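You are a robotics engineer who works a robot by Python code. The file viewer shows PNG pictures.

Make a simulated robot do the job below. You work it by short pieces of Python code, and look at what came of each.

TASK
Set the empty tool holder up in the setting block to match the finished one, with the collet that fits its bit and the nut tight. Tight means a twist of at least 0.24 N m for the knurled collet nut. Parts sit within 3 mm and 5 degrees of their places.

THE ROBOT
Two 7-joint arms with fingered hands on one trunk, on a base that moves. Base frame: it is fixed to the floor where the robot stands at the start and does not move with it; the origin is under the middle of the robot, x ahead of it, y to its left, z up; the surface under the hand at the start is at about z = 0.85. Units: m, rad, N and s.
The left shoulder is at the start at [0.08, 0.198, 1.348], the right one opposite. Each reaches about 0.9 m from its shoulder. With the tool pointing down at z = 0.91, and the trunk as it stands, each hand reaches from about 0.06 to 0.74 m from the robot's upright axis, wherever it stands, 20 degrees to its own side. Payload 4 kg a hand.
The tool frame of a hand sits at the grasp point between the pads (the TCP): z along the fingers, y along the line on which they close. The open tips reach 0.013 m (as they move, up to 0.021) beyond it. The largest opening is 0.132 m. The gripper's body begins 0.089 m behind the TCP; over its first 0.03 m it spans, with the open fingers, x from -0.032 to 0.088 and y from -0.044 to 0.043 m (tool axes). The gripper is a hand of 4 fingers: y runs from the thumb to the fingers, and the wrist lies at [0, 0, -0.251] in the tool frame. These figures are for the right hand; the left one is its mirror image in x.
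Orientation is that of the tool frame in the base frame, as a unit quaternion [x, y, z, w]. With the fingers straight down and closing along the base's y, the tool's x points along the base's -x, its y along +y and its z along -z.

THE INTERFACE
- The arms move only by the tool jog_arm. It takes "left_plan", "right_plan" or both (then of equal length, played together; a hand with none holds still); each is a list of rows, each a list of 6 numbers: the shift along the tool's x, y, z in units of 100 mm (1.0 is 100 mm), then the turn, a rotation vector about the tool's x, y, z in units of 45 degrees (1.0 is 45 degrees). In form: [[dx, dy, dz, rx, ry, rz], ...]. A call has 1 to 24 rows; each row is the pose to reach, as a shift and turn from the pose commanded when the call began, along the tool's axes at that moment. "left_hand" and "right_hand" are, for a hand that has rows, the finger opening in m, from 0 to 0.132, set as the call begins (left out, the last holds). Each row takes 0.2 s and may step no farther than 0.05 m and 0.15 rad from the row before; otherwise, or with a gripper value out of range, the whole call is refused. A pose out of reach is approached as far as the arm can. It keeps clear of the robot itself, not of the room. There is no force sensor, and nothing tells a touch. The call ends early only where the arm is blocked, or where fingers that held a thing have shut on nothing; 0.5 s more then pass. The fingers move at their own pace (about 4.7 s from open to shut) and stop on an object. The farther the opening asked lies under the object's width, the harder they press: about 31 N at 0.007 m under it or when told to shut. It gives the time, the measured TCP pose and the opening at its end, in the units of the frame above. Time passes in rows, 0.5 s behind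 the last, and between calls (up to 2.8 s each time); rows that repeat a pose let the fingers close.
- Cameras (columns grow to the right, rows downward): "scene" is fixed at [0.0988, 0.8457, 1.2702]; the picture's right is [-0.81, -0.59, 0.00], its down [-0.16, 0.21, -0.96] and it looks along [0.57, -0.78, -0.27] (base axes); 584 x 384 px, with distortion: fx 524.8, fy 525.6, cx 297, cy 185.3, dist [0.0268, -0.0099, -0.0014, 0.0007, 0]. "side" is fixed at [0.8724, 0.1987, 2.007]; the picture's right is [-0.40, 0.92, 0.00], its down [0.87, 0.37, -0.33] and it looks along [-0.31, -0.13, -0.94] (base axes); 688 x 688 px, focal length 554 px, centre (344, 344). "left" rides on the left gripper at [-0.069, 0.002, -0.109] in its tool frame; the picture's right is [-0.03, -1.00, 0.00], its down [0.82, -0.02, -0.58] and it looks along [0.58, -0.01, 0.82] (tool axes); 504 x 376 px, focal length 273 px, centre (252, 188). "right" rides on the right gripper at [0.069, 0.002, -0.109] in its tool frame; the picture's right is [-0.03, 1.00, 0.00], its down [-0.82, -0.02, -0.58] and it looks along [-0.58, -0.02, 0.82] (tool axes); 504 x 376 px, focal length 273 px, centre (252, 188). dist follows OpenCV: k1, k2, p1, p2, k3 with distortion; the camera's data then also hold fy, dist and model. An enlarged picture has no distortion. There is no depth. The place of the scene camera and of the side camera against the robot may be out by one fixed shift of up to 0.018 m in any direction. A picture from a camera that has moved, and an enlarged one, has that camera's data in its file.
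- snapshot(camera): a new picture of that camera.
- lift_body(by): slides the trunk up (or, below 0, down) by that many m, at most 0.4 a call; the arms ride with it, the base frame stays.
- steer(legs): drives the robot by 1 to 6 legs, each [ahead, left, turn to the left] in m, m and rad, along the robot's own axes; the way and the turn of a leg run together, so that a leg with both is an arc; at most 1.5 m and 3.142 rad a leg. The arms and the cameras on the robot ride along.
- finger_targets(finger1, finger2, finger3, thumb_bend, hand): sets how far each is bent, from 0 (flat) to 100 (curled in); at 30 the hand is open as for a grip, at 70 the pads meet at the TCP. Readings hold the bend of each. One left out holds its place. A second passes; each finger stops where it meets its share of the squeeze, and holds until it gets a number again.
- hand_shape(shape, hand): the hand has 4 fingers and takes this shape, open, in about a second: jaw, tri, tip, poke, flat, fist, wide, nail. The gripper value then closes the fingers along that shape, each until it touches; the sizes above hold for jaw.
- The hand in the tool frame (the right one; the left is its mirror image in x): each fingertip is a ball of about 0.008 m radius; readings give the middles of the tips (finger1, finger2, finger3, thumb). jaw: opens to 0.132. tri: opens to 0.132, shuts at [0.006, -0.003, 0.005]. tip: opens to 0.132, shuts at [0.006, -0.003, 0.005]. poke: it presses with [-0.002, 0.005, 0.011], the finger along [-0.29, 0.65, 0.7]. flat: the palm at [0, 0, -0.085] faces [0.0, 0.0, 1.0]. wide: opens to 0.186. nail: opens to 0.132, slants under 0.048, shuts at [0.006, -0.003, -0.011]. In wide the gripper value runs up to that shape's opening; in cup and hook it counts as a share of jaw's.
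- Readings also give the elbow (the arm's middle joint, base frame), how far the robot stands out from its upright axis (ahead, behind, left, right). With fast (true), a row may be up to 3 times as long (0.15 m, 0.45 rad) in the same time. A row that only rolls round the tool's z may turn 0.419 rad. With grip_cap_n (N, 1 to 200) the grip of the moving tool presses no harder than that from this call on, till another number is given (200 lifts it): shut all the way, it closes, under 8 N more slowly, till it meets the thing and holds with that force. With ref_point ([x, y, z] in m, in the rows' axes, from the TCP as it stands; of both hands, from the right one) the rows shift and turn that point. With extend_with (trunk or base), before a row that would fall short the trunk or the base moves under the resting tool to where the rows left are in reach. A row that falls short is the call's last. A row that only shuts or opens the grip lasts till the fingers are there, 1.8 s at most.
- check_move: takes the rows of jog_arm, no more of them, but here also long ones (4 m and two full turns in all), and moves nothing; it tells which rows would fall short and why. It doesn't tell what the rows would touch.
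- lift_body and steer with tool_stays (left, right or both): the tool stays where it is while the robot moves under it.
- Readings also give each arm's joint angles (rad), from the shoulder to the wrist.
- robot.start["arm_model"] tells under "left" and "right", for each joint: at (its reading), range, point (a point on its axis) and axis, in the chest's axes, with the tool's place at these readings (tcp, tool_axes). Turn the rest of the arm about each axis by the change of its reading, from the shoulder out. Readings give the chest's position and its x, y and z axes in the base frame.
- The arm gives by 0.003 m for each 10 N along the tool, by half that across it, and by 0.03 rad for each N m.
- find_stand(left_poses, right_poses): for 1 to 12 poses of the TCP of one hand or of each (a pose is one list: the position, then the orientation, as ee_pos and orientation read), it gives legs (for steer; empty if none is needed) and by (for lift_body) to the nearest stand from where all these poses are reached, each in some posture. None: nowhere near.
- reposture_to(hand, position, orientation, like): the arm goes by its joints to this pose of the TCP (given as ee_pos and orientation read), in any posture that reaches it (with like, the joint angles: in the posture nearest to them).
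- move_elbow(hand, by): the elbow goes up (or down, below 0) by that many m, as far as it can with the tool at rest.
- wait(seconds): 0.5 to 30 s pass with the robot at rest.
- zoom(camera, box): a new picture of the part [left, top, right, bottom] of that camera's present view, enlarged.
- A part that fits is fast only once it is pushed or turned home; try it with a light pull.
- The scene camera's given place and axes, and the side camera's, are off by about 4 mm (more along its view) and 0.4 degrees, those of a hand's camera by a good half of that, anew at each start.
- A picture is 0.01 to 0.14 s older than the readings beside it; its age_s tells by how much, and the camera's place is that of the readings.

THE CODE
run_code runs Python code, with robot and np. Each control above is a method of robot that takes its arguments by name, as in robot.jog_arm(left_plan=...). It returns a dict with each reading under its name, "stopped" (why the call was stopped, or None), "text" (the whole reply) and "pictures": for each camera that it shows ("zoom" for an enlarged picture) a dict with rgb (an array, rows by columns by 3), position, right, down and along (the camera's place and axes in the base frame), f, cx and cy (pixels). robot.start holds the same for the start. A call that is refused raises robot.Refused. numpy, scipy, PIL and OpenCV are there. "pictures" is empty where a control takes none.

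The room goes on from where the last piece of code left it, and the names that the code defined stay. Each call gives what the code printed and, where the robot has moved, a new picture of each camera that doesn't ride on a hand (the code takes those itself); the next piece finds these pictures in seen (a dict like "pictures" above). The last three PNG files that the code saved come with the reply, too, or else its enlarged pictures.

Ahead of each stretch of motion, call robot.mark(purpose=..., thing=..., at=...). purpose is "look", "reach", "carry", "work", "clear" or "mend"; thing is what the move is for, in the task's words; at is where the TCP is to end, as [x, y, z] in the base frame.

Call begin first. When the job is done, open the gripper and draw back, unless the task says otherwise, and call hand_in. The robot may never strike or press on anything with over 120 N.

Request:
begin()

```text
The code runs in /workdir/runs/start0.
time: 0.0
left_ee_pos: [0.4482, 0.2916, 0.9863]
left_orientation: [0.0, 1.0, 0.001, 0.0]
left_gripper_width: 0.1315
left_shape: jaw
left_bend: [30.0, 30.0, 30.0, 30.0]
left_fingertips: [[-0.0181, 0.0731, 0.0046], [0.0184, 0.0738, 0.0057], [0.0177, -0.0737, 0.0056], [-0.0182, -0.0736, 0.0044]]
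left_joint angles: [0.25, -0.506, 1.564, 0.927, 1.077, -2.618, 2.398]
left_elbow: [0.161, 0.2164, 1.1509]
right_ee_pos: [0.5031, -0.0332, 0.9863]
right_orientation: [0.001, 1.0, 0.0, 0.0]
right_gripper_width: 0.1323
right_shape: jaw
right_bend: [30.0, 30.0, 30.0, 30.0]
right_fingertips: [[0.0175, 0.0741, 0.0048], [-0.0181, 0.0737, 0.0053], [-0.0177, -0.0739, 0.0056], [0.0183, -0.0734, 0.0046]]
right_joint angles: [-0.37, 0.012, 1.035, 1.014, 1.845, 2.862, 0.646]
right_elbow: [0.234, -0.137, 1.1259]
trunk travel left (down, up): [-0.757, 0.083]
robot x, y, heading: [0.0003, 0.0016, 0.001]
stands out: [0.564, 0.275, 0.375, 0.285]
chest position: [0.0017, 0.0019, 1.3471]
chest axes: [[1.0, 0.0, -0.002], [0.0, 1.0, -0.0006], [0.002, 0.0006, 1.0]]
at 0 s; pictures: scene, side
```

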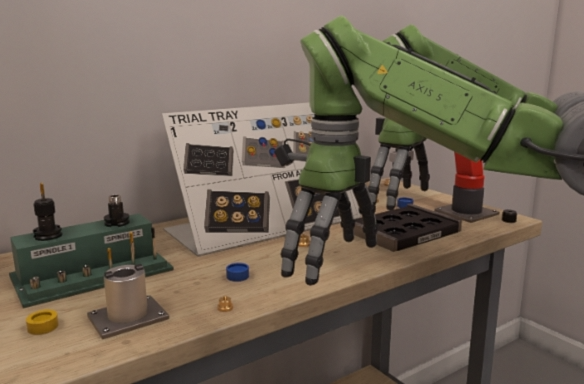

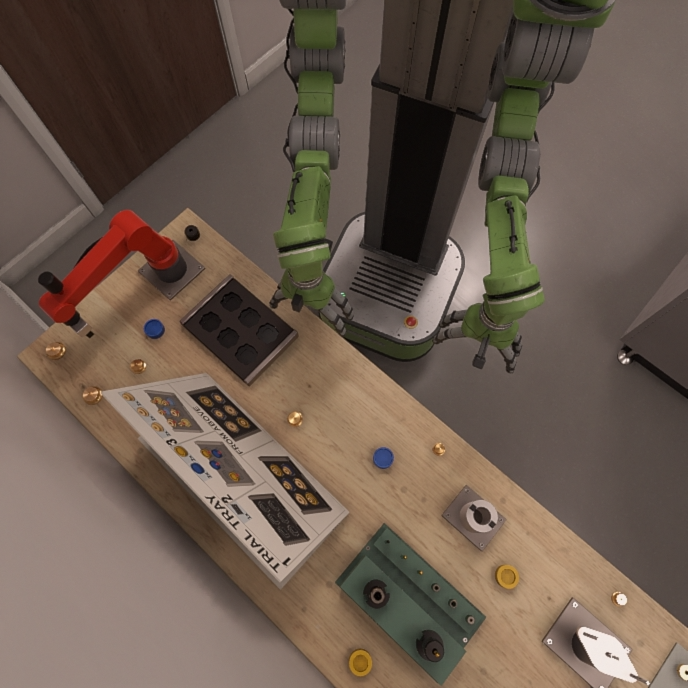

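```python
from PIL import Image
import cv2, json
def sv(p,name):
    Image.fromarray(np.asarray(p['rgb']).astype(np.uint8)).save(name)
def zoom(cam,box,name=None):
    r=robot.zoom(camera=cam,box=list(box))
    p=r['pictures']['zoom']
    if name: sv(p,name)
    return p
print(robot.start.keys())
print(json.dumps(robot.start['arm_model'],default=str))
z1=zoom('side',[320,470,540,690],'a.png')
z2=zoom('scene',[0,170,200,350],'b.png')
for z in (z1,z2): print({k:v for k,v in z.items() if k!='rgb'}, z['rgb'].shape)
```

```text
dict_keys(['stopped', 'text', 'time', 'left_ee_pos', 'left_orientation', 'left_gripper_width', 'left_shape', 'left_bend', 'left_fingertips', 'left_joint angles', 'left_elbow', 'right_ee_pos', 'right_orientation', 'right_gripper_width', 'right_shape', 'right_bend', 'right_fingertips', 'right_joint angles', 'right_elbow', 'trunk travel left (down, up)', 'robot x, y, heading', 'stands out', 'chest position', 'chest axes', 'pictures', 'arm_model'])
{"left": {"at": [0.24958, -0.50597, 1.56416, 0.92625, 1.07722, -2.61817, 2.39773], "range": [[-1.8675, 1.8675], [-1.15192, 2.16421], [-0.45379, 1.65806], [0.03491, 2.56563], [-2.86234, 2.86234], [-2.86234, 2.86234], [-3.00197, 3.00197]], "point": [[0.0771, 0.1966, 0.1005], [0.0773, 0.1967, 0.0004], [-0.0013, 0.1767, -0.1467], [0.1577, 0.2172, -0.1973], [0.2584, 0.2429, -0.1908], [0.4423, 0.2898, -0.107], [0.4426, 0.29, -0.177]], "axis": [[-0.002, -0.0006, 1.0], [0.247, -0.969, -0.0001], [0.247, -0.969, -0.0001], [0.247, -0.969, -0.0001], [-0.8864, -0.2259, -0.404], [-0.6406, -0.5867, 0.4955], [-0.0046, -0.003, 1.0]], "slides": [false, false, false, false, false, false, false], "tcp": [0.4435, 0.2905, -0.3583], "tool_axes": [[-1.0, 0.0019, -0.0046], [0.0018, 1.0, 0.003], [0.0046, 0.003, -1.0]]}, "right": {"at":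 [-0.37071, 0.01309, 1.03498, 1.01351, 1.84481, 2.86182, 0.6449], "range": [[-1.8675, 1.8675], [-1.15192, 2.16421], [-0.45379, 1.65806], [0.03491, 2.56563], [-2.86234, 2.86234], [-2.86234, 2.86234], [-3.00197, 3.00197]], "point": [[0.0771, -0.1984, 0.1002], [0.0773, -0.1984, 0.0002], [0.0796, -0.1975, -0.1677], [0.2321, -0.1382, -0.22], [0.3282, -0.1009, -0.2056], [0.4986, -0.0346, -0.1074], [0.4988, -0.0346, -0.1774]], "axis": [[0.002, 0.0006, -1.0], [0.3623, -0.9321, 0.0002], [0.3623, -0.9321, 0.0002], [0.3623, -0.9321, 0.0002], [0.8211, 0.3192, 0.4732], [0.6935, 0.5209, -0.4977], [0.003, 0.0006, -1.0]], "slides": [false, false, false, false, false, false, false], "tcp": [0.4993, -0.0345, -0.3587], "tool_axes": [[-1.0, 0.0, -0.003], [0.0, 1.0, 0.0006], [0.003, 0.0006, -1.0]]}}
Traceback (most recent call last):
  File "code1", line 13, in <module>
    z1=zoom('side',[320,470,540,690],'a.png')
  File "code1", line 7, in zoom
    r=robot.zoom(camera=cam,box=list(box))
Refused: 690 is not a number from 0 to 688
at 0 s; pictures: none, as the robot has not moved
```

```python
z1=zoom('side',[320,468,540,688],'a.png')
z2=zoom('scene',[0,170,200,350],'b.png')
for z in (z1,z2): print({k:v for k,v in z.items() if k!='rgb'}, z['rgb'].shape)
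for c,z in robot.start['pictures'].items(): print(c,{k:v for k,v in z.items() if k!='rgb'}, z['rgb'].shape)
```

```text
{'position': array([0.8724, 0.1987, 2.007 ]), 'right': array([-0.395 ,  0.9187,  0.    ]), 'down': array([ 0.8659,  0.3723, -0.3341]), 'along': array([-0.307 , -0.132 , -0.9425]), 'f': 1732.9, 'cx': 75.1, 'cy': -387.8, 'age_s': 0.076} (688, 688, 3)
{'position': array([0.0988, 0.8457, 1.2702]), 'right': array([-0.8063, -0.5915,  0.    ]), 'down': array([-0.1576,  0.2149, -0.9638]), 'along': array([ 0.5701, -0.7772, -0.2665]), 'f': 1126.6, 'cx': 646.7, 'cy': 32.6, 'age_s': 0.067} (385, 584, 3)
scene {'position': array([0.0988, 0.8457, 1.2702]), 'right': array([-0.8063, -0.5915,  0.    ]), 'down': array([-0.1576,  0.2149, -0.9638]), 'along': array([ 0.5701, -0.7772, -0.2665]), 'f': 524.8, 'cx': 297.0, 'cy': 185.3, 'fy': 525.6, 'dist': array([ 0.0268, -0.0099, -0.0014,  0.0007,  0.    ]), 'model': 'radial', 'age_s': 0.067} (384, 584, 3)
right {'position': array([ 0.4342, -0.0308,  1.0972]), 'right': array([ 0.0276,  0.9996, -0.002 ]), 'down': array([ 0.8167, -0.0213,  0.5767]), 'along': array([ 0.5765, -0.0175, -0.8169]), 'f': 273.3, 'cx': 252.0, 'cy': 188.0, 'age_s': 0.041} (376, 504, 3)
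left {'position': array([0.5169, 0.293 , 1.0972]), 'right': array([ 2.290e-02, -9.997e-01, -7.000e-04]), 'down': array([-0.8173, -0.0191,  0.5758]), 'along': array([-0.5757, -0.0127, -0.8176]), 'f': 273.3, 'cx': 252.0, 'cy': 188.0, 'age_s': 0.034} (376, 504, 3)
side {'position': array([0.8724, 0.1987, 2.007 ]), 'right': array([-0.395 ,  0.9187,  0.    ]), 'down': array([ 0.8659,  0.3723, -0.3341]), 'along': array([-0.307 , -0.132 , -0.9425]), 'f': 554.1, 'cx': 344.0, 'cy': 344.0, 'age_s': 0.076} (688, 688, 3)
at 0 s; pictures: a.png, b.png
```

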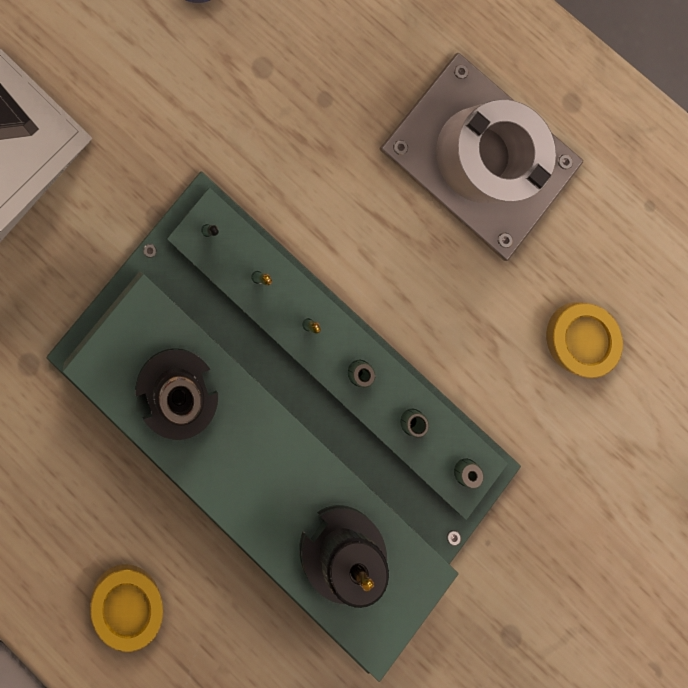

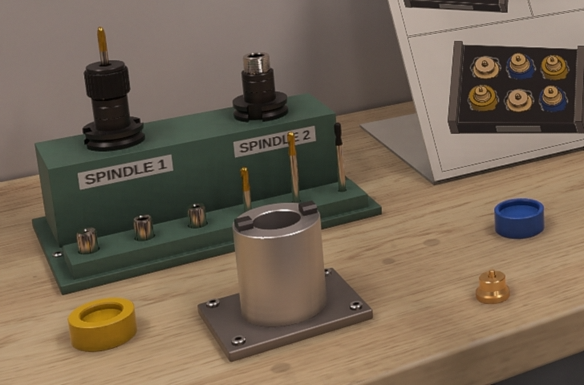

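```python
zs_fin=zoom('scene',[0,178,97,242],'a.png')
zs_bits=zoom('scene',[80,215,177,279],'b.png')
zs_nut=zoom('scene',[461,183,558,247],'c.png')
```

```text
at 0 s; pictures: a.png, b.png, c.png
```

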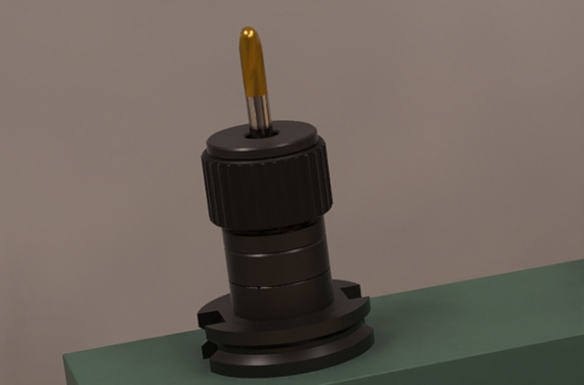

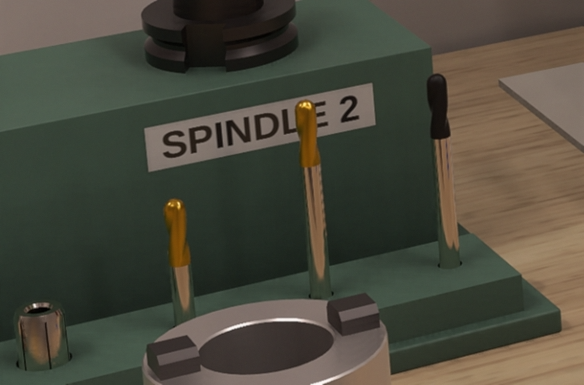

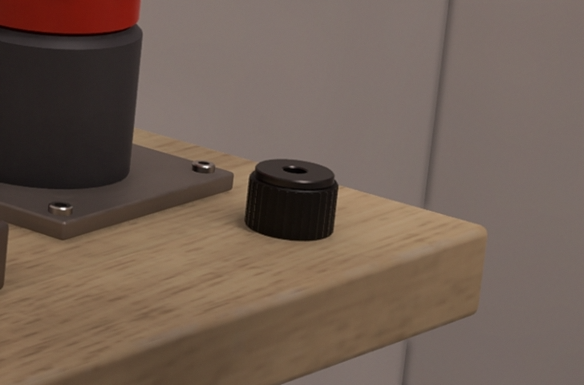

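```python
zd_row=zoom('side',[372,523,487,638],'a.png')
zd_hold=zoom('side',[347,563,462,678],'b.png')
zd_nut=zoom('side',[135,175,250,290],'c.png')
```

```text
at 0 s; pictures: a.png, b.png, c.png
```

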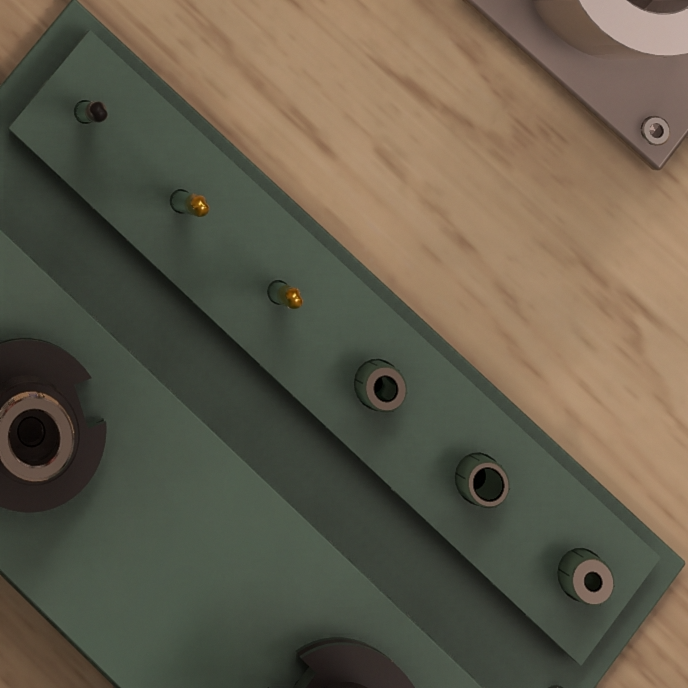

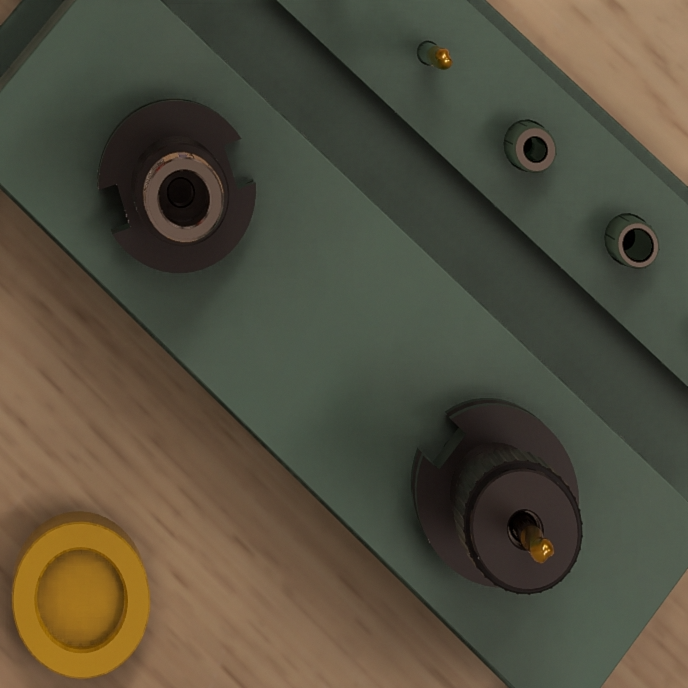

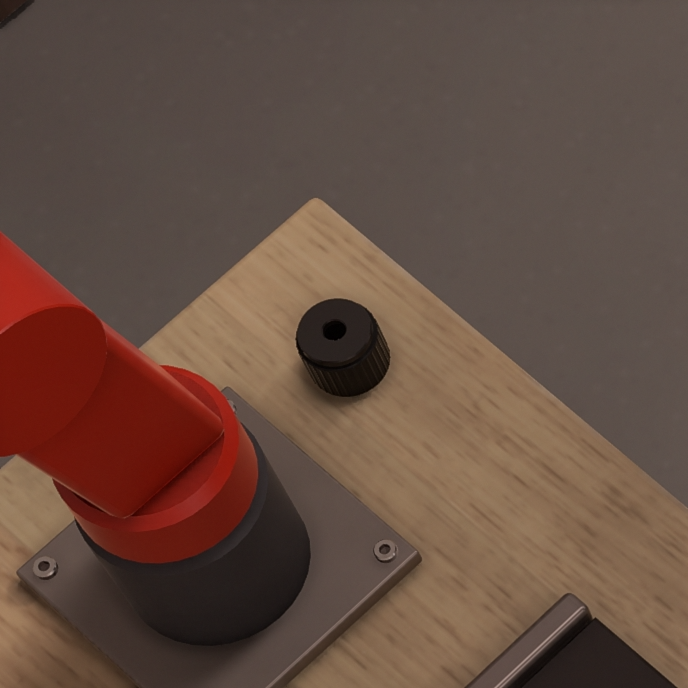

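```python
def ray(p,u,v):
    if 'dist' in p:
        K=np.array([[p['f'],0,p['cx']],[0,p['fy'],p['cy']],[0,0,1]])
        x,y=cv2.undistortPoints(np.array([[[u,v]]],float),K,np.array(p['dist']))[0,0]
    else:
        x=(u-p['cx'])/p['f']; y=(v-p['cy'])/p['f']
    d=np.array(p['along'])+x*np.array(p['right'])+y*np.array(p['down'])
    return np.array(p['position'],float), d/np.linalg.norm(d)
def proj(p,X):
    X=np.asarray(X,float)-p['position']
    z=X@p['along']
    return np.stack([p['cx']+p['f']*(X@p['right'])/z, p['cy']+p['f']*(X@p['down'])/z],-1)
def tri(*obs):
    A=np.zeros((3,3));b=np.zeros(3);rs=[]
    for p,u,v in obs:
        o,d=ray(p,u,v);M=np.eye(3)-np.outer(d,d);A+=M;b+=M@o;rs.append((o,M))
    X=np.linalg.solve(A,b)
    return X,[np.round(M@(X-o)*1000,1) for o,M in rs]
def onz(p,u,v,z):
    o,d=ray(p,u,v); return o+d*(z-o[2])/d[2]
np.set_printoptions(precision=4,suppress=True,linewidth=150)
zs_blk=zoom('scene',[75,255,172,319],'a.png')
zd_blk=zoom('side',[420,460,535,575],'b.png')
zs_emp=zoom('scene',[70,180,167,244],'c.png')
print('fin tip',tri((zs_fin,249,30),(zd_hold,543,552)))
print('fin nut top',tri((zs_fin,262,135),(zd_hold,526,528)))
print('bit short',tri((zs_bits,175,202),(zd_row,295,299)))
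print('bit long',tri((zs_bits,305,102),(zd_row,200,207)))
print('bit black',tri((zs_bits,436,76),(zd_row,99,112)))
print('collet a',tri((zs_bits,40,308),(zd_row,386,388)))
print('nut',tri((zs_nut,295,170),(zd_nut,334,329)))
```

```text
fin tip (array([0.9698, 0.3999, 1.0321]), [array([-0.3, -0.5, -0.1]), array([0.3, 0.5, 0.1])])
fin nut top (array([0.9694, 0.4002, 1.0009]), [array([-0.4, -0.6, -0.2]), array([0.4, 0.6, 0.2])])
bit short (array([0.8683, 0.35  , 0.9194]), [array([-0.2, -0.3, -0. ]), array([0.2, 0.3, 0. ])])
bit long (array([0.8558, 0.3119, 0.9415]), [array([-0.3, -0.4, -0. ]), array([0.3, 0.4, 0. ])])
bit black (array([0.8429, 0.2742, 0.9413]), [array([-0.4, -0.5, -0. ]), array([0.4, 0.5, 0. ])])
collet a (array([0.8809, 0.3879, 0.8965]), [array([-0.2, -0.4, -0.1]), array([0.2, 0.4, 0.1])])
nut (array([ 0.3901, -0.3954,  0.8832]), [array([-1. , -0.4,  0.7]), array([ 1. ,  0.4, -0.7])])
at 0 s; pictures: a.png, b.png, c.png
```

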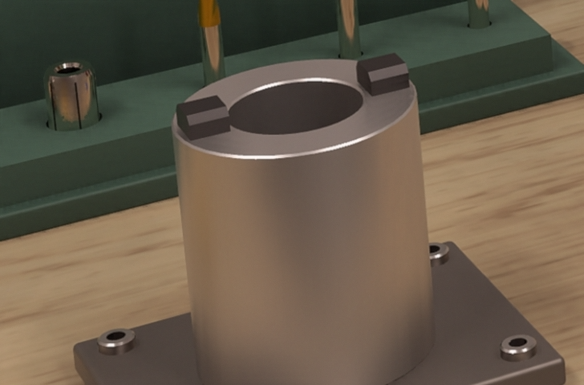

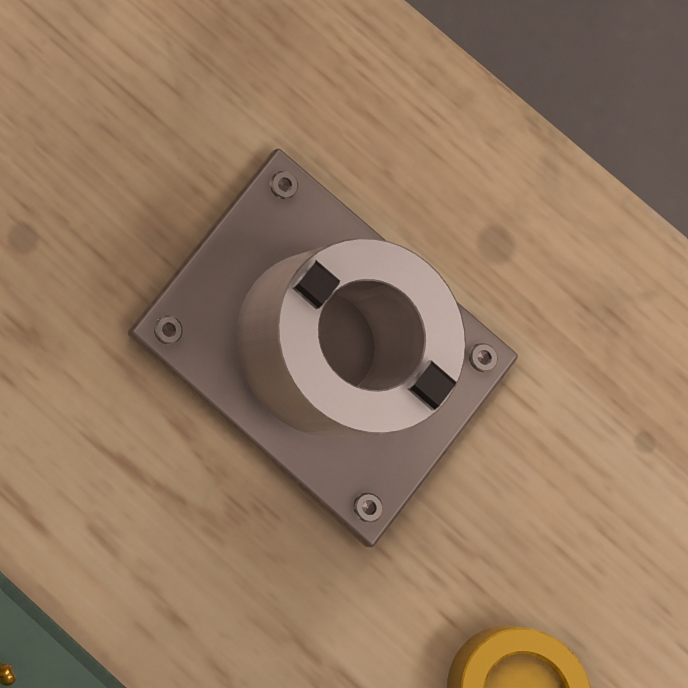

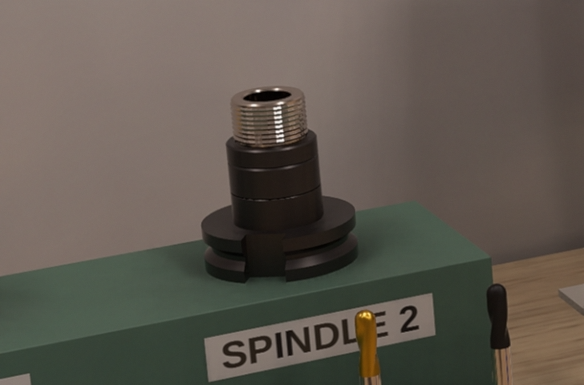

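```python
print('blk top',tri((zs_blk,296,108),(zd_blk,371,335)))
print('blk screws',tri((zs_blk,116,335),(zd_blk,369,508)),tri((zs_blk,519,342),(zd_blk,284,184)),tri((zs_blk,434,248),(zd_blk,169,329)))
print('keys',tri((zs_blk,201,102),(zd_blk,435,385)),tri((zs_blk,381,59),(zd_blk,318,283)))
print('empty top',tri((zs_emp,267,96),(zd_hold,184,198)))
zs_col=zoom('scene',[0,250,97,314],'a.png')
zs_rack=zoom('scene',[0,200,190,325],'b.png')
zd_rack=zoom('side',[328,516,496,684],'c.png')
```

```text
blk top (array([0.7326, 0.4165, 0.9354]), [array([-0.2, -0.2, -0. ]), array([0.2, 0.2, 0. ])])
blk screws (array([0.7753, 0.4457, 0.872 ]), [array([-0.2, -0.3, -0. ]), array([0.2, 0.3, 0. ])]) (array([0.6901, 0.3875, 0.8719]), [array([-0.2, -0.2, -0. ]), array([0.2, 0.2, 0. ])]) (array([0.7486, 0.3678, 0.872 ]), [array([-0.1, -0.1, -0. ]), array([0.1, 0.1, 0. ])])
keys (array([0.7398, 0.4376, 0.9429]), [array([-0.2, -0.3, -0. ]), array([0.2, 0.3, 0. ])]) (array([0.7256, 0.3953, 0.9428]), [array([-0.3, -0.4, -0. ]), array([0.3, 0.4, 0. ])])
empty top (array([0.9315, 0.2864, 0.9884]), [array([-0.6, -0.8, -0.1]), array([0.6, 0.8, 0.1])])
at 0 s; pictures: a.png, b.png, c.png
```

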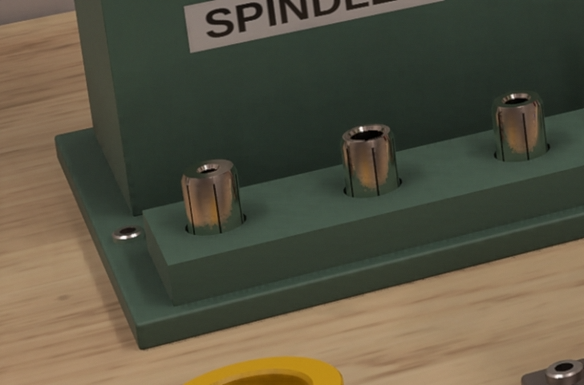

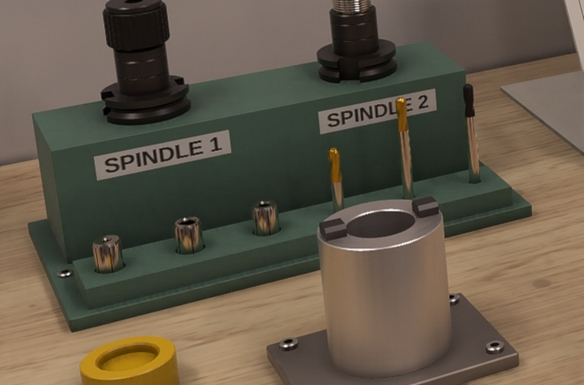

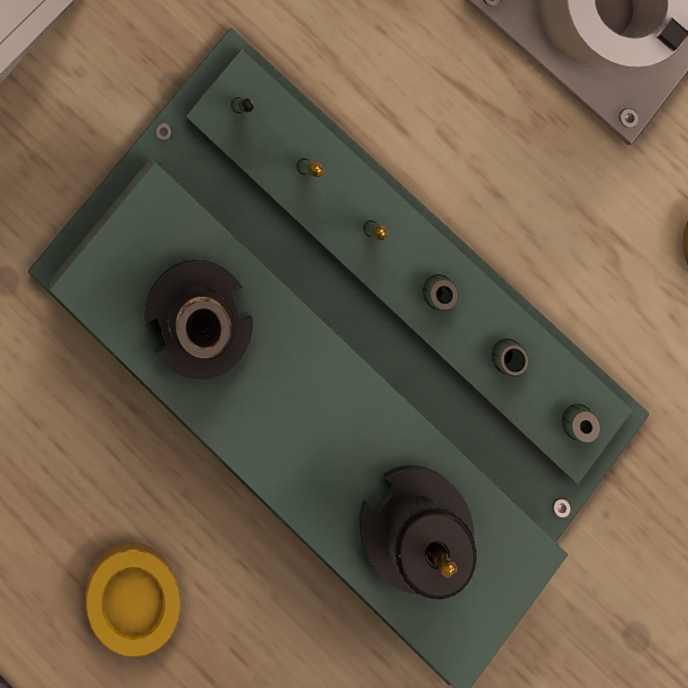

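```python
def bright(p,g=0.5,gain=1.0):
    a=np.asarray(p['rgb']).astype(float)/255
    return (np.clip((a*gain)**g,0,1)*255).astype(np.uint8)
zd_e=zoom('side',[359,576,395,612])
Image.fromarray(bright(zd_e,0.5,1.5)).save('a.png')
zd_f=zoom('side',[411,626,451,666])
Image.fromarray(bright(zd_f,0.5,1.5)).save('b.png')
zs_e=zoom('scene',[88,190,146,228])
Image.fromarray(bright(zs_e,0.5,1.5)).save('c.png')
```

```text
at 0 s; pictures: a.png, b.png, c.png
```

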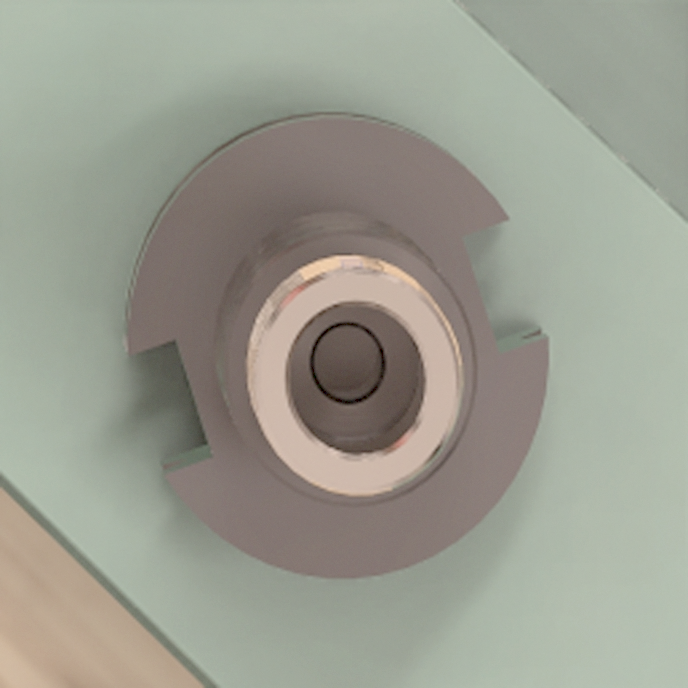

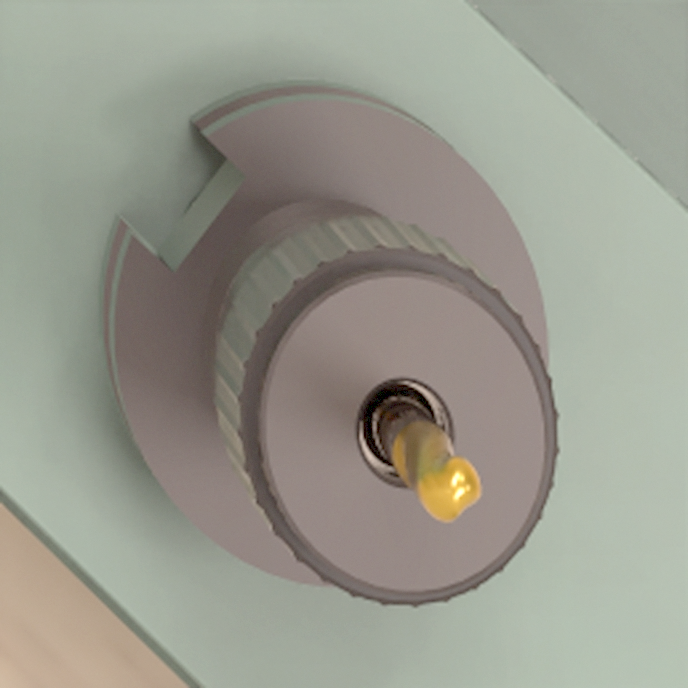

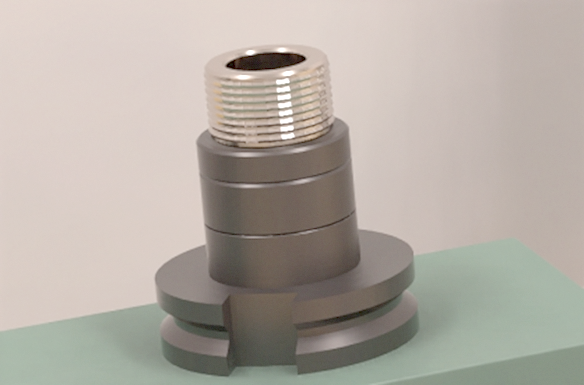

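```python
def axis_z(p,u,v,xy):
    o,d=ray(p,u,v); t=((np.array(xy)-o[:2])@d[:2])/(d[:2]@d[:2]); return (o+d*t)
def rectify(p,c,z,half=0.03,res=0.0001,img=None):
    n=int(2*half/res)
    # image up = +x, image left = +y
    i,j=np.mgrid[0:n,0:n]
    X=np.stack([c[0]+half-(i+0.5)*res, c[1]+half-(j+0.5)*res, np.full(i.shape,z)],-1)
    uv=proj(p,X).astype(np.float32)
    return cv2.remap(np.asarray(p['rgb']) if img is None else img,uv[...,0]-0.5,uv[...,1]-0.5,cv2.INTER_CUBIC)
print('strip corner',tri((zs_col,166,268),(zd_row,660,556)), tri((zs_col,143,211),(zd_row,582,665)))
print('strip corner2',tri((zs_bits,521,274),(zd_row,91,31)))
print('plate corner',tri((zs_col,135,324),(zd_row,684,563)),tri((zs_bits,560,310),(zd_rack,231,28)))
print('plate bottom',axis_z(zs_col,140,350,tri((zs_col,135,324),(zd_row,684,563))[0][:2]))
print('rack top',tri((zs_emp,491,256),(zd_rack,153,165)),tri((zs_rack,49,147),(zd_rack,568,554)))
print('collet c',tri((zs_col,208,168),(zd_row,593,581)),'b',tri((zs_col,367,132),(zd_row,488,484)),'a',tri((zs_col,515,99),(zd_row,386,388)))
print('bit holes',tri((zs_bits,450,265),(zd_row,86,111)),tri((zs_bits,320,298),(zd_row,182,201)))
for uv in [(510,218),(464,237),(496,349),(549,335),(128,353),(177,341),(213,456),(166,470)]: print(uv,onz(zd_e,*uv,0.946))
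print('slot corners',tri((zs_e,223,305),(zd_e,549,335)),tri((zs_e,296,307),(zd_e,510,218)))
print('slot bottom z',axis_z(zs_e,230,374,onz(zd_e,549,335,0.946)[:2]))
a=rectify(zd_e,(0.9315,0.2864),0.946,img=bright(zd_e,0.5,1.5)); Image.fromarray(a).save('a.png')
zd_b=zoom('side',[462,496,502,536])
a=rectify(zd_b,(0.7326,0.4165),0.9354,half=0.035); Image.fromarray(a).save('b.png')
zs_b=zoom('scene',[96,258,154,296],'c.png')
```

```text
strip corner (array([0.8925, 0.4848, 0.8799]), [array([-0.4, -0.8, -0.2]), array([0.4, 0.8, 0.2])]) (array([0.9302, 0.472 , 0.8804]), [array([-0.2, -0.4, -0.1]), array([0.2, 0.4, 0.1])])
strip corner2 (array([0.8193, 0.2669, 0.8803]), [array([-0.3, -0.4, -0. ]), array([0.3, 0.4, 0. ])])
plate corner (array([0.8916, 0.4951, 0.8683]), [array([-0.4, -0.7, -0.2]), array([0.4, 0.7, 0.2])]) (array([0.8117, 0.259 , 0.8676]), [array([-0.4, -0.5, -0. ]), array([0.4, 0.5, 0. ])])
plate bottom [0.8919 0.4957 0.8609]
rack top (array([0.8822, 0.2452, 0.9344]), [array([-0.3, -0.4, -0. ]), array([0.3, 0.4, 0. ])]) (array([0.9544, 0.4635, 0.9373]), [array([-0.6, -1.1, -0.3]), array([0.6, 1.1, 0.3])])
collet c (array([0.9066, 0.4639, 0.8967]), [array([-0.3, -0.6, -0.1]), array([0.3, 0.6, 0.1])]) b (array([0.8939, 0.4258, 0.8966]), [array([-0.3, -0.5, -0.1]), array([0.3, 0.5, 0.1])]) a (array([0.8811, 0.3882, 0.8963]), [array([-0.5, -0.7, -0.1]), array([0.5, 0.7, 0.1])])
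bit holes (array([0.8426, 0.2746, 0.88  ]), [array([-0.4, -0.6, -0. ]), array([0.4, 0.6, 0. ])]) (array([0.8555, 0.3127, 0.8793]), [array([-0.5, -0.6, -0.1]), array([0.5, 0.6, 0.1])])
(510, 218) [0.9118 0.2987 0.946 ]
(464, 237) [0.9156 0.2948 0.946 ]
(496, 349) [0.9247 0.3022 0.946 ]
(549, 335) [0.9211 0.307  0.946 ]
(128, 353) [0.9409 0.2653 0.946 ]
(177, 341) [0.9377 0.2698 0.946 ]
(213, 456) [0.9468 0.2778 0.946 ]
(166, 470) [0.9501 0.2736 0.946 ]
slot corners (array([0.9213, 0.3073, 0.9488]), [array([-0.4, -0.5, -0.1]), array([0.4, 0.5, 0.1])]) (array([0.912 , 0.2988, 0.9479]), [array([-0.2, -0.3, -0. ]), array([0.2, 0.3, 0. ])])
slot bottom z [0.9216 0.3078 0.9355]
at 0 s; pictures: a.png, b.png, c.png
```

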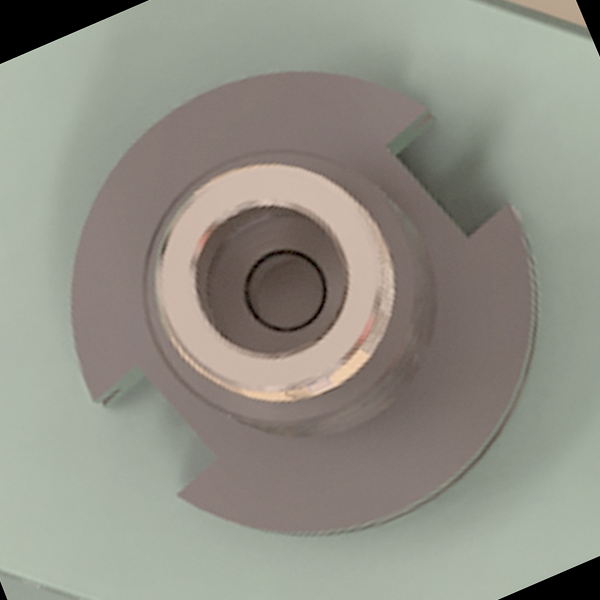

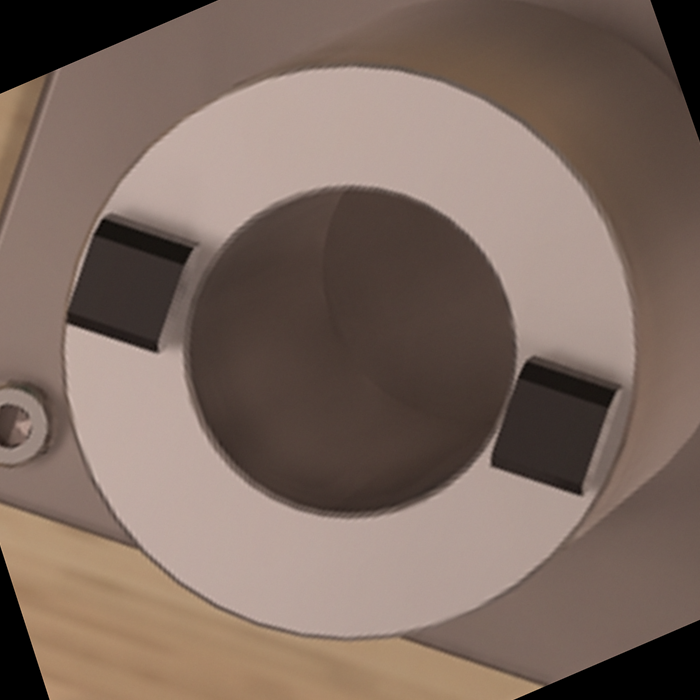

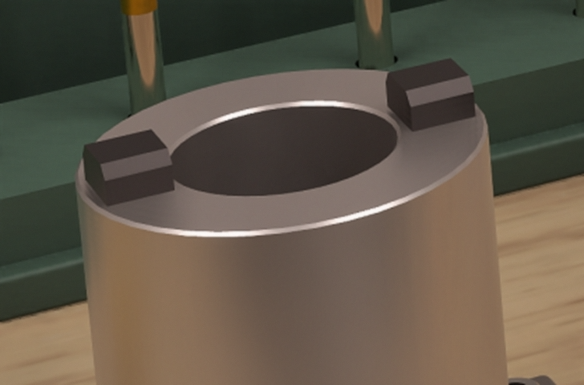

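```python
def snap(cam,name=None):
    r=robot.snapshot(camera=cam); p=r['pictures'][cam]
    if name: sv(p,name)
    return p
r=robot.snapshot(camera='right'); print(r.keys()); print(r['text'])
pr0=snap('right','a.png'); pl0=snap('left','b.png')
zs_h=zoom('scene',[260,140,460,290],'c.png')
```

```text
dict_keys(['stopped', 'text', 'taken', 'pictures'])
taken
at 0 s; pictures: a.png, b.png, c.png
```

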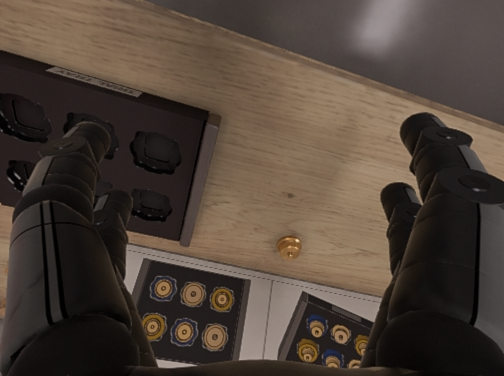

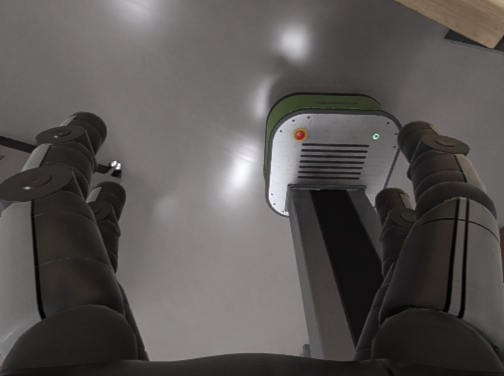

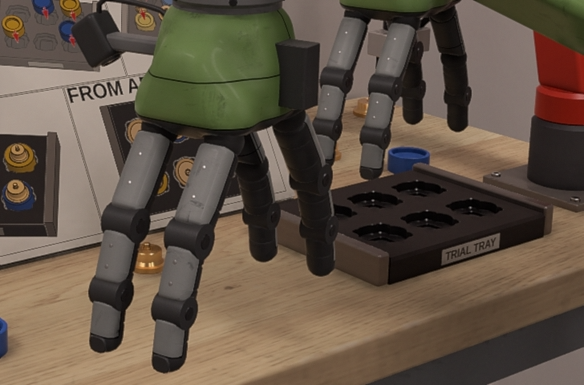

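```python
from scipy.spatial.transform import Rotation as Rot
from scipy.optimize import least_squares
S=robot.start
def pose(r,h): return np.array(r[h+'_ee_pos'],float), Rot.from_quat(r[h+'_orientation']).as_matrix()
def tips(r,h):
    p,R=pose(r,h); return p+np.array(r[h+'_fingertips'])@R.T
def draw(p,pts,name,rad=0.008,img=None,col=(0,255,0)):
    im=np.ascontiguousarray(bright(p,0.6,1.3) if img is None else img)
    for X in pts:
        uv=proj(p,X); z=(X-p['position'])@p['along']
        cv2.circle(im,(int(uv[0]*16),int(uv[1]*16)),int(16*rad*p['f']/z),col,1,cv2.LINE_AA,4)
    if name: Image.fromarray(im).save(name)
    return im
zs_l=zoom('scene',[275,220,385,292])
zd_l=zoom('side',[425,280,540,395])
zd_r=zoom('side',[255,250,370,365])
T=np.vstack([tips(S,'left'),tips(S,'right')])
draw(zs_l,T,'a.png');draw(zd_l,T,'b.png');draw(zd_r,T,'c.png')
print(proj(zs_l,T[:4]),proj(zd_l,T[:4]),proj(zd_r,T[4:]),proj(zs_h,T))
```

```text
[[ 67.0258 310.1815]
 [191.9597 356.7866]
 [500.9552 157.6154]
 [386.5563 124.3376]] [[485.8688 546.237 ]
 [521.1528 449.4121]
 [ 94.3641 284.8413]
 [ 57.9152 377.321 ]] [[555.8448 409.7828]
 [512.2096 501.5788]
 [110.4486 337.8868]
 [157.6358 247.7291]] [[106.4607 354.5114]
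 [166.9292 377.0685]
 [316.4843 280.6688]
 [261.1147 264.5622]
 [370.4133 180.9022]
 [324.4858 171.9966]
 [415.579  126.0114]
 [458.7487 132.5035]]
at 0 s; pictures: a.png, b.png, c.png
```

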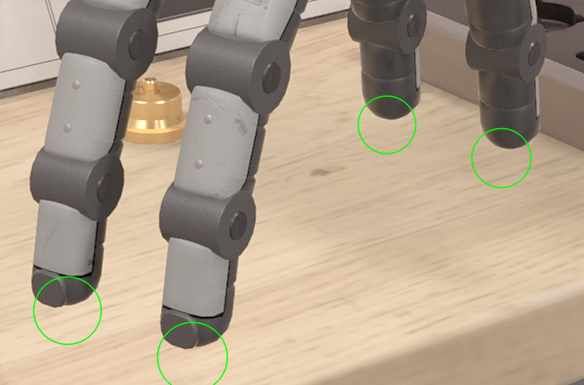

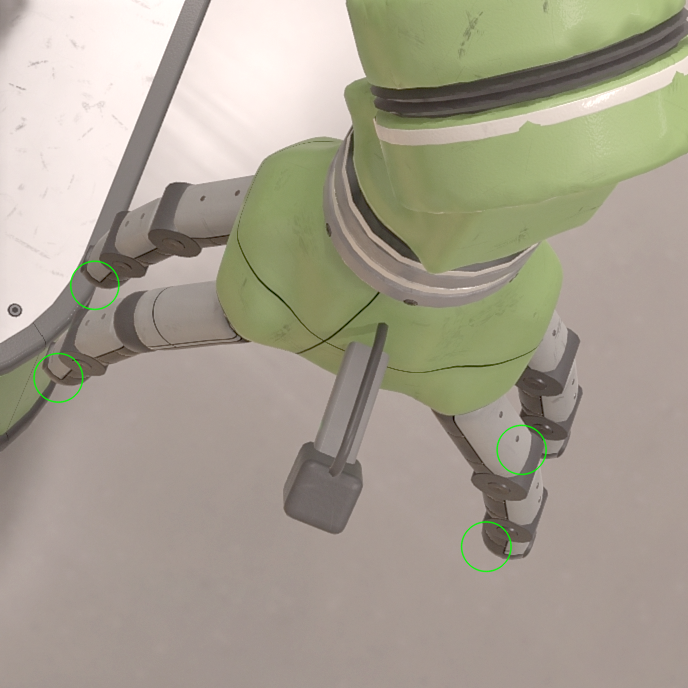

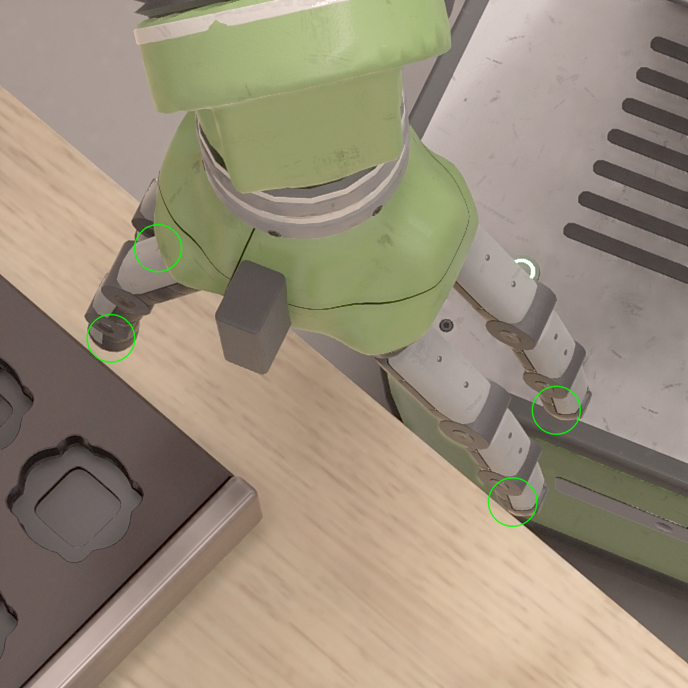

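```python
obs=[(zs_l,0,67,273),(zs_l,1,196,313),(zs_l,2,510,119),(zs_l,3,391,91),(zd_r,4,563,394),(zd_r,5,519,491),(zd_r,6,110,327),(zd_l,0,508,535),(zd_l,2,105,262),(zd_l,3,68,360)]
f=lambda s:np.concatenate([proj(p,T[i]-s)-[u,v] for p,i,u,v in obs])
o=least_squares(f,np.zeros(3));print(o.x,o.fun.round(1)); SH=o.x
sc=S['pictures']['scene'];sd=S['pictures']['side']
print('bench corner',onz(zd_nut,316,198,0.86)+SH,'edge',onz(sd,688,628,0.86)+SH, onz(sd,450,428,0.86)+SH,'back',onz(sd,19,356,0.86)+SH)
print('nut',tri((zs_nut,295,170),(zd_nut,334,329))[0]+SH)
print('red plate', [onz(zd_nut,*uv,0.866)+SH for uv in [(422,556),(229,388),(18,572)]])
print('sign top',tri((sc,163,113),(sd,281,587)),tri((sc,199,259),(sd,349,515)))
z=zoom('side',[20,180,260,420],'a.png'); zd_red=z
z=zoom('scene',[380,90,584,270],'b.png'); zs_red=z
z=zoom('side',[300,190,500,390],'c.png'); zd_base=z
```

```text
[ 0.0019 -0.0016 -0.0114] [ 2.1 -3.  -0.9  2.6 -4.2  2.4 -0.5 -2.2 -0.3 -0.4 -0.3 -4.8  3.  -5.8 -5.7 -2.4  1.5  7.1  1.9  2.3]
bench corner [ 0.3304 -0.4456  0.8486] edge [0.7626 0.8451 0.8486] [0.584  0.3128 0.8486] back [ 0.806  -0.6033  0.8486]
nut [ 0.392  -0.397   0.8718]
red plate [array([ 0.4579, -0.328 ,  0.8546]), array([ 0.4228, -0.432 ,  0.8546]), array([ 0.5251, -0.467 ,  0.8546])]
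sign top (array([0.9656, 0.1368, 1.1246]), [array([2.1, 2.6, 0.1]), array([-2.1, -2.6, -0.1])]) (array([0.8234, 0.1876, 0.8542]), [array([ 1.2,  1.3, -0.1]), array([-1.2, -1.3,  0.1])])
at 0 s; pictures: a.png, b.png, c.png
```

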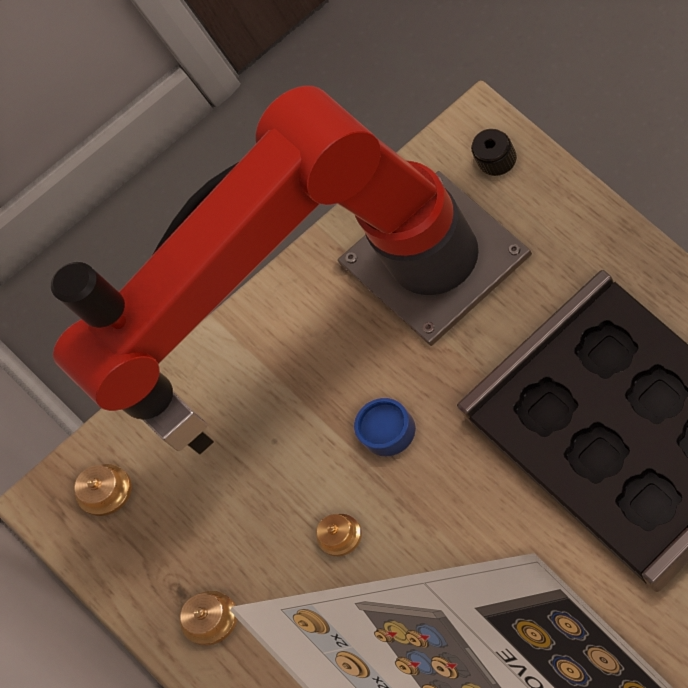

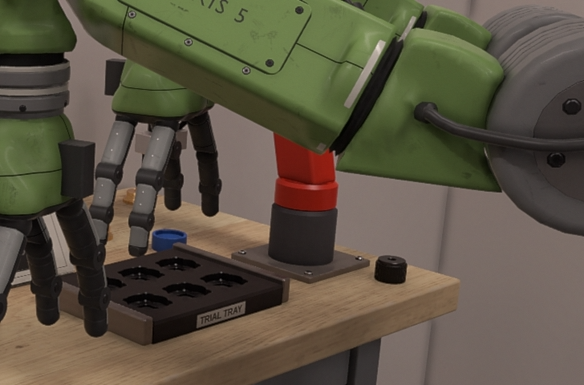

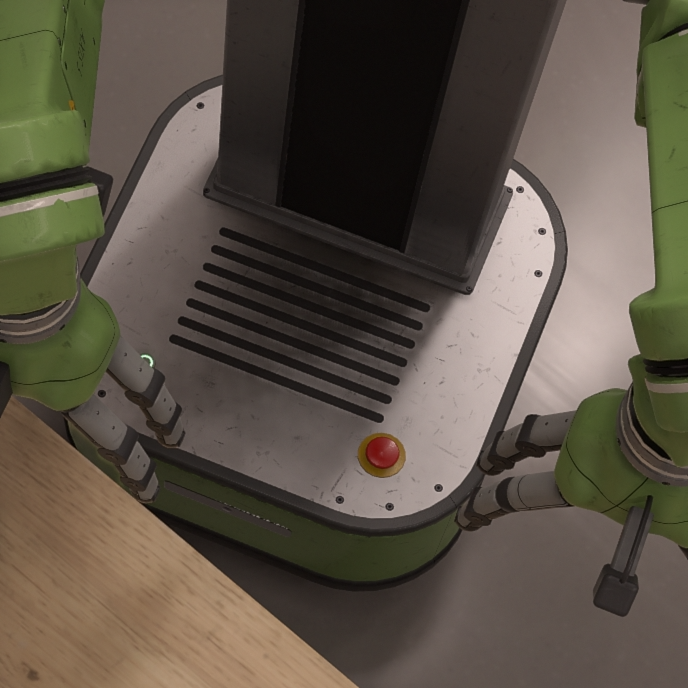

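```python
AM=S['arm_model']
def fk(h,q,full=False):
    m=AM[h]; R=np.eye(3); t=np.zeros(3); pts=[]
    for i in range(7):
        p=np.array(m['point'][i]); a=np.array(m['axis'][i]); a=a/np.linalg.norm(a)
        pts.append(R@p+t)
        Ri=Rot.from_rotvec(a*(q[i]-m['at'][i])).as_matrix()
        t=R@(p-Ri@p)+t; R=R@Ri
    P=R@np.array(m['tcp'])+t; Q=R@np.array(m['tool_axes']).T
    return (P,Q,np.array(pts)) if full else (P,Q)
def Rz(a): return Rot.from_euler('z',a,degrees=True).as_matrix()
D0=np.diag([-1.,1,-1])
def down(yaw): return Rz(yaw)@D0
def ik(h,P,Q,q0,chest,head):
    Rc=Rz(head); Pl=Rc.T@(np.array(P)-chest); Ql=Rc.T@Q
    rg=np.array(AM[h]['range']); q0=np.clip(q0,rg[:,0]+1e-4,rg[:,1]-1e-4)
    def f(q):
        p,r=fk(h,q); return np.r_[(p-Pl)*100,Rot.from_matrix(r@Ql.T).as_rotvec()*20,(q-q0)*0.05]
    o=least_squares(f,q0,bounds=(rg[:,0],rg[:,1]))
    return o.x,np.linalg.norm(o.fun[:3])*10,np.degrees(np.linalg.norm(o.fun[3:6])/20)
U=Rz(-18.6)[:,0];W=Rz(-18.6)[:,1]
print('base pts',[onz(zd_base,*uv,0.27).round(3) for uv in [(340,530),(200,478),(490,455),(560,290),(100,235)]])
print('estop',tri((zd_base,382,452),(pl0,300,134)))
for z in (1.05,1.1,1.15,1.2):
    X=onz(zd_red,342,167,z); print(z,X,X@U,X@W)
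b=np.array([0.4915,-0.3975,0]);print(b@U,b@W)
qR=np.array(S['right_joint angles']);qL=np.array(S['left_joint angles'])
ch=np.array(S['chest position'])
for yaw in (-18.6,0,-40): print('nut',yaw,ik('right',[0.392,-0.397,0.868],down(yaw),qR,ch,0))
HOLD=np.array([0.9315,0.2864,0.9884])+SH; BLK=np.array([0.7326,0.4165,0.9354])+SH
for cz in (1.347,1.42):
  for w in (0.5,0.6):
    c=U*0.13+W*w+[0,0,cz]
    print('stand',c)
    for h,q,yw in (('left',qL,-18.6),('right',qR,-18.6)):
        for nm,P in (('hold',[*HOLD[:2],0.955]),('hold up',[*HOLD[:2],1.04]),('blk up',[*BLK[:2],1.05]),('blk',[*BLK[:2],0.96]),('col',[0.883,0.386,0.885])):
            x,e1,e2=ik(h,P,down(yw),q,c,-18.6); print('  ',h,nm,x.round(2),round(e1,1),round(e2,1))
```

```text
base pts [array([0.235, 0.123, 0.27 ]), array([ 0.239, -0.022,  0.27 ]), array([0.104, 0.23 , 0.27 ]), array([-0.093,  0.234,  0.27 ]), array([ 0.033, -0.219,  0.27 ])]
estop (array([0.1517, 0.1312, 0.2791]), [array([ 4.2, -0.5, -1.8]), array([-4.2,  0.5,  1.8])])
1.05 [ 0.517 -0.392  1.05 ] 0.6150668669540873 -0.20662098727993197
1.1 [ 0.5356 -0.3611  1.1   ] 0.622819692407627 -0.17144843389537223
1.15 [ 0.5542 -0.3303  1.15  ] 0.6305725178611665 -0.13627588051081266
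1.2 [ 0.5727 -0.2994  1.2   ] 0.6383253433147063 -0.10110332712625288
0.5926144989656942 -0.21996944245880898
nut -18.6 (array([ 0.5707, -0.2909,  0.8356,  1.3314,  2.2311,  2.3983,  0.4153]), np.float64(0.0011197642205146388), np.float64(0.0006628434019022654))
nut 0 (array([ 0.5706, -0.3158,  0.8864,  1.2911,  2.25  ,  2.3717,  0.1097]), np.float64(0.001171819282329701), np.float64(0.0006425981932049591))
nut -40 (array([ 0.5707, -0.2616,  0.7764,  1.3772,  2.209 ,  2.4288,  0.7667]), np.float64(0.0012038279974809487), np.float64(0.0007420996274240612))
stand [0.2827 0.4324 1.347 ]
   left hold [-0.22  0.81  0.44  0.4   0.68 -2.04  2.47] 0.0 0.0
   left hold up [-0.22  0.84  0.6   0.38  0.84 -2.3   2.63] 0.0 0.0
   left blk up [-0.18 -0.59  1.66  1.06  1.28 -2.84  3.  ] 12.7 4.4
   left blk [-0.19 -0.6   1.56  0.95  0.96 -2.47  2.73] 0.0 0.0
   left col [-0.1   0.21  0.87  0.6   0.71 -2.08  2.37] 0.0 0.0
   right hold [-0.43  1.35 -0.21  0.33  2.61  1.73  1.46] 4.9 1.7
   right hold up [-0.43  1.41 -0.13  0.36  2.48  2.01  1.33] 0.1 0.0
   right blk up [-0.74  0.15  1.26  0.65  1.85  2.86  1.02] 0.0 0.0
   right blk [-0.74  0.23  0.69  1.11  1.96  2.74  1.13] 0.0 0.0
   right col [-0.6   1.23 -0.2   0.33  2.66  1.62  1.69] 0.7 0.2
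stand [0.3146 0.5272 1.347 ]
   left hold [-0.37  1.22 -0.04  0.33  0.58 -1.83  2.52] 0.0 0.0
   left hold up [-0.37  1.11  0.28  0.34  0.74 -2.15  2.69] 0.0 0.0
   left blk up [-0.42 -0.46  1.66  0.88  1.09 -2.61  3.  ] 19.2 6.7
   left blk [-0.44 -0.44  1.53  0.8   0.93 -2.42  2.94] 0.0 0.0
   left col [-0.29  0.33  0.79  0.53  0.68 -2.03  2.54] 0.0 0.0
   right hold [-0.28  0.93  0.21  0.54  2.44  2.07  1.15] 0.0 0.0
   right hold up [-0.28  0.94  0.33  0.59  2.24  2.39  0.94] 0.0 0.0
   right blk up [-0.56 -0.22  1.61  0.66  1.85  2.86  0.84] 0.0 0.0
   right blk [-0.56 -0.1   0.97  1.19  1.85  2.86  0.84] 0.0 0.0
   right col [-0.45  0.62  0.35  0.7   2.46  2.04  1.34] 0.0 0.0
stand [0.2827 0.4324 1.42  ]
   left hold [-0.22  0.94  0.16  0.36  0.54 -1.76  2.33] 0.0 0.0
   left hold up [-0.22  0.81  0.47  0.4   0.71 -2.08  2.49] 0.0 0.0
   left blk up [-0.19 -0.61  1.63  0.92  1.   -2.52  2.76] 0.0 0.0
   left blk [-0.19 -0.54  1.32  1.    0.8  -2.23  2.56] 0.0 0.0
   left col [-0.1   0.29  0.67  0.54  0.57 -1.82  2.24] 0.0 0.0
   right hold [-0.43  1.24 -0.21  0.33  2.7   1.52  1.55] 13.4 4.4
   right hold up [-0.43  1.37 -0.21  0.33  2.6   1.77  1.45] 3.9 1.4
   right blk up [-0.74  0.22  0.75  1.09  1.87  2.84  1.04] 0.0 0.0
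   right blk [-0.74  0.21  0.58  1.06  2.27  2.34  1.44] 0.0 0.0
   right col [-0.6   1.12 -0.21  0.33  2.75  1.39  1.78] 13.0 4.1
stand [0.3146 0.5272 1.42  ]
   left hold [-0.37  1.23 -0.21  0.33  0.46 -1.56  2.4 ] 7.6 2.5
   left hold up [-0.37  1.17  0.05  0.34  0.61 -1.89  2.55] 0.0 0.0
   left blk up [-0.44 -0.45  1.59  0.77  0.96 -2.47  2.98] 0.0 0.0
   left blk [-0.44 -0.4   1.3   0.86  0.77 -2.19  2.79] 0.0 0.0
   left col [-0.29  0.42  0.56  0.48  0.55 -1.77  2.41] 0.0 0.0
   right hold [-0.28  1.14 -0.11  0.37  2.63  1.68  1.34] 0.0 0.0
   right hold up [-0.28  0.92  0.23  0.56  2.41  2.12  1.12] 0.0 0.0
   right blk up [-0.56 -0.14  1.11  1.09  1.85  2.86  0.84] 0.0 0.0
   right blk [-0.57 -0.05  0.69  1.27  2.17  2.48  1.16] 0.0 0.0
   right col [-0.45  0.75  0.13  0.53  2.62  1.7   1.5 ] 0.0 0.0
at 0 s; pictures: none, as the robot has not moved
```

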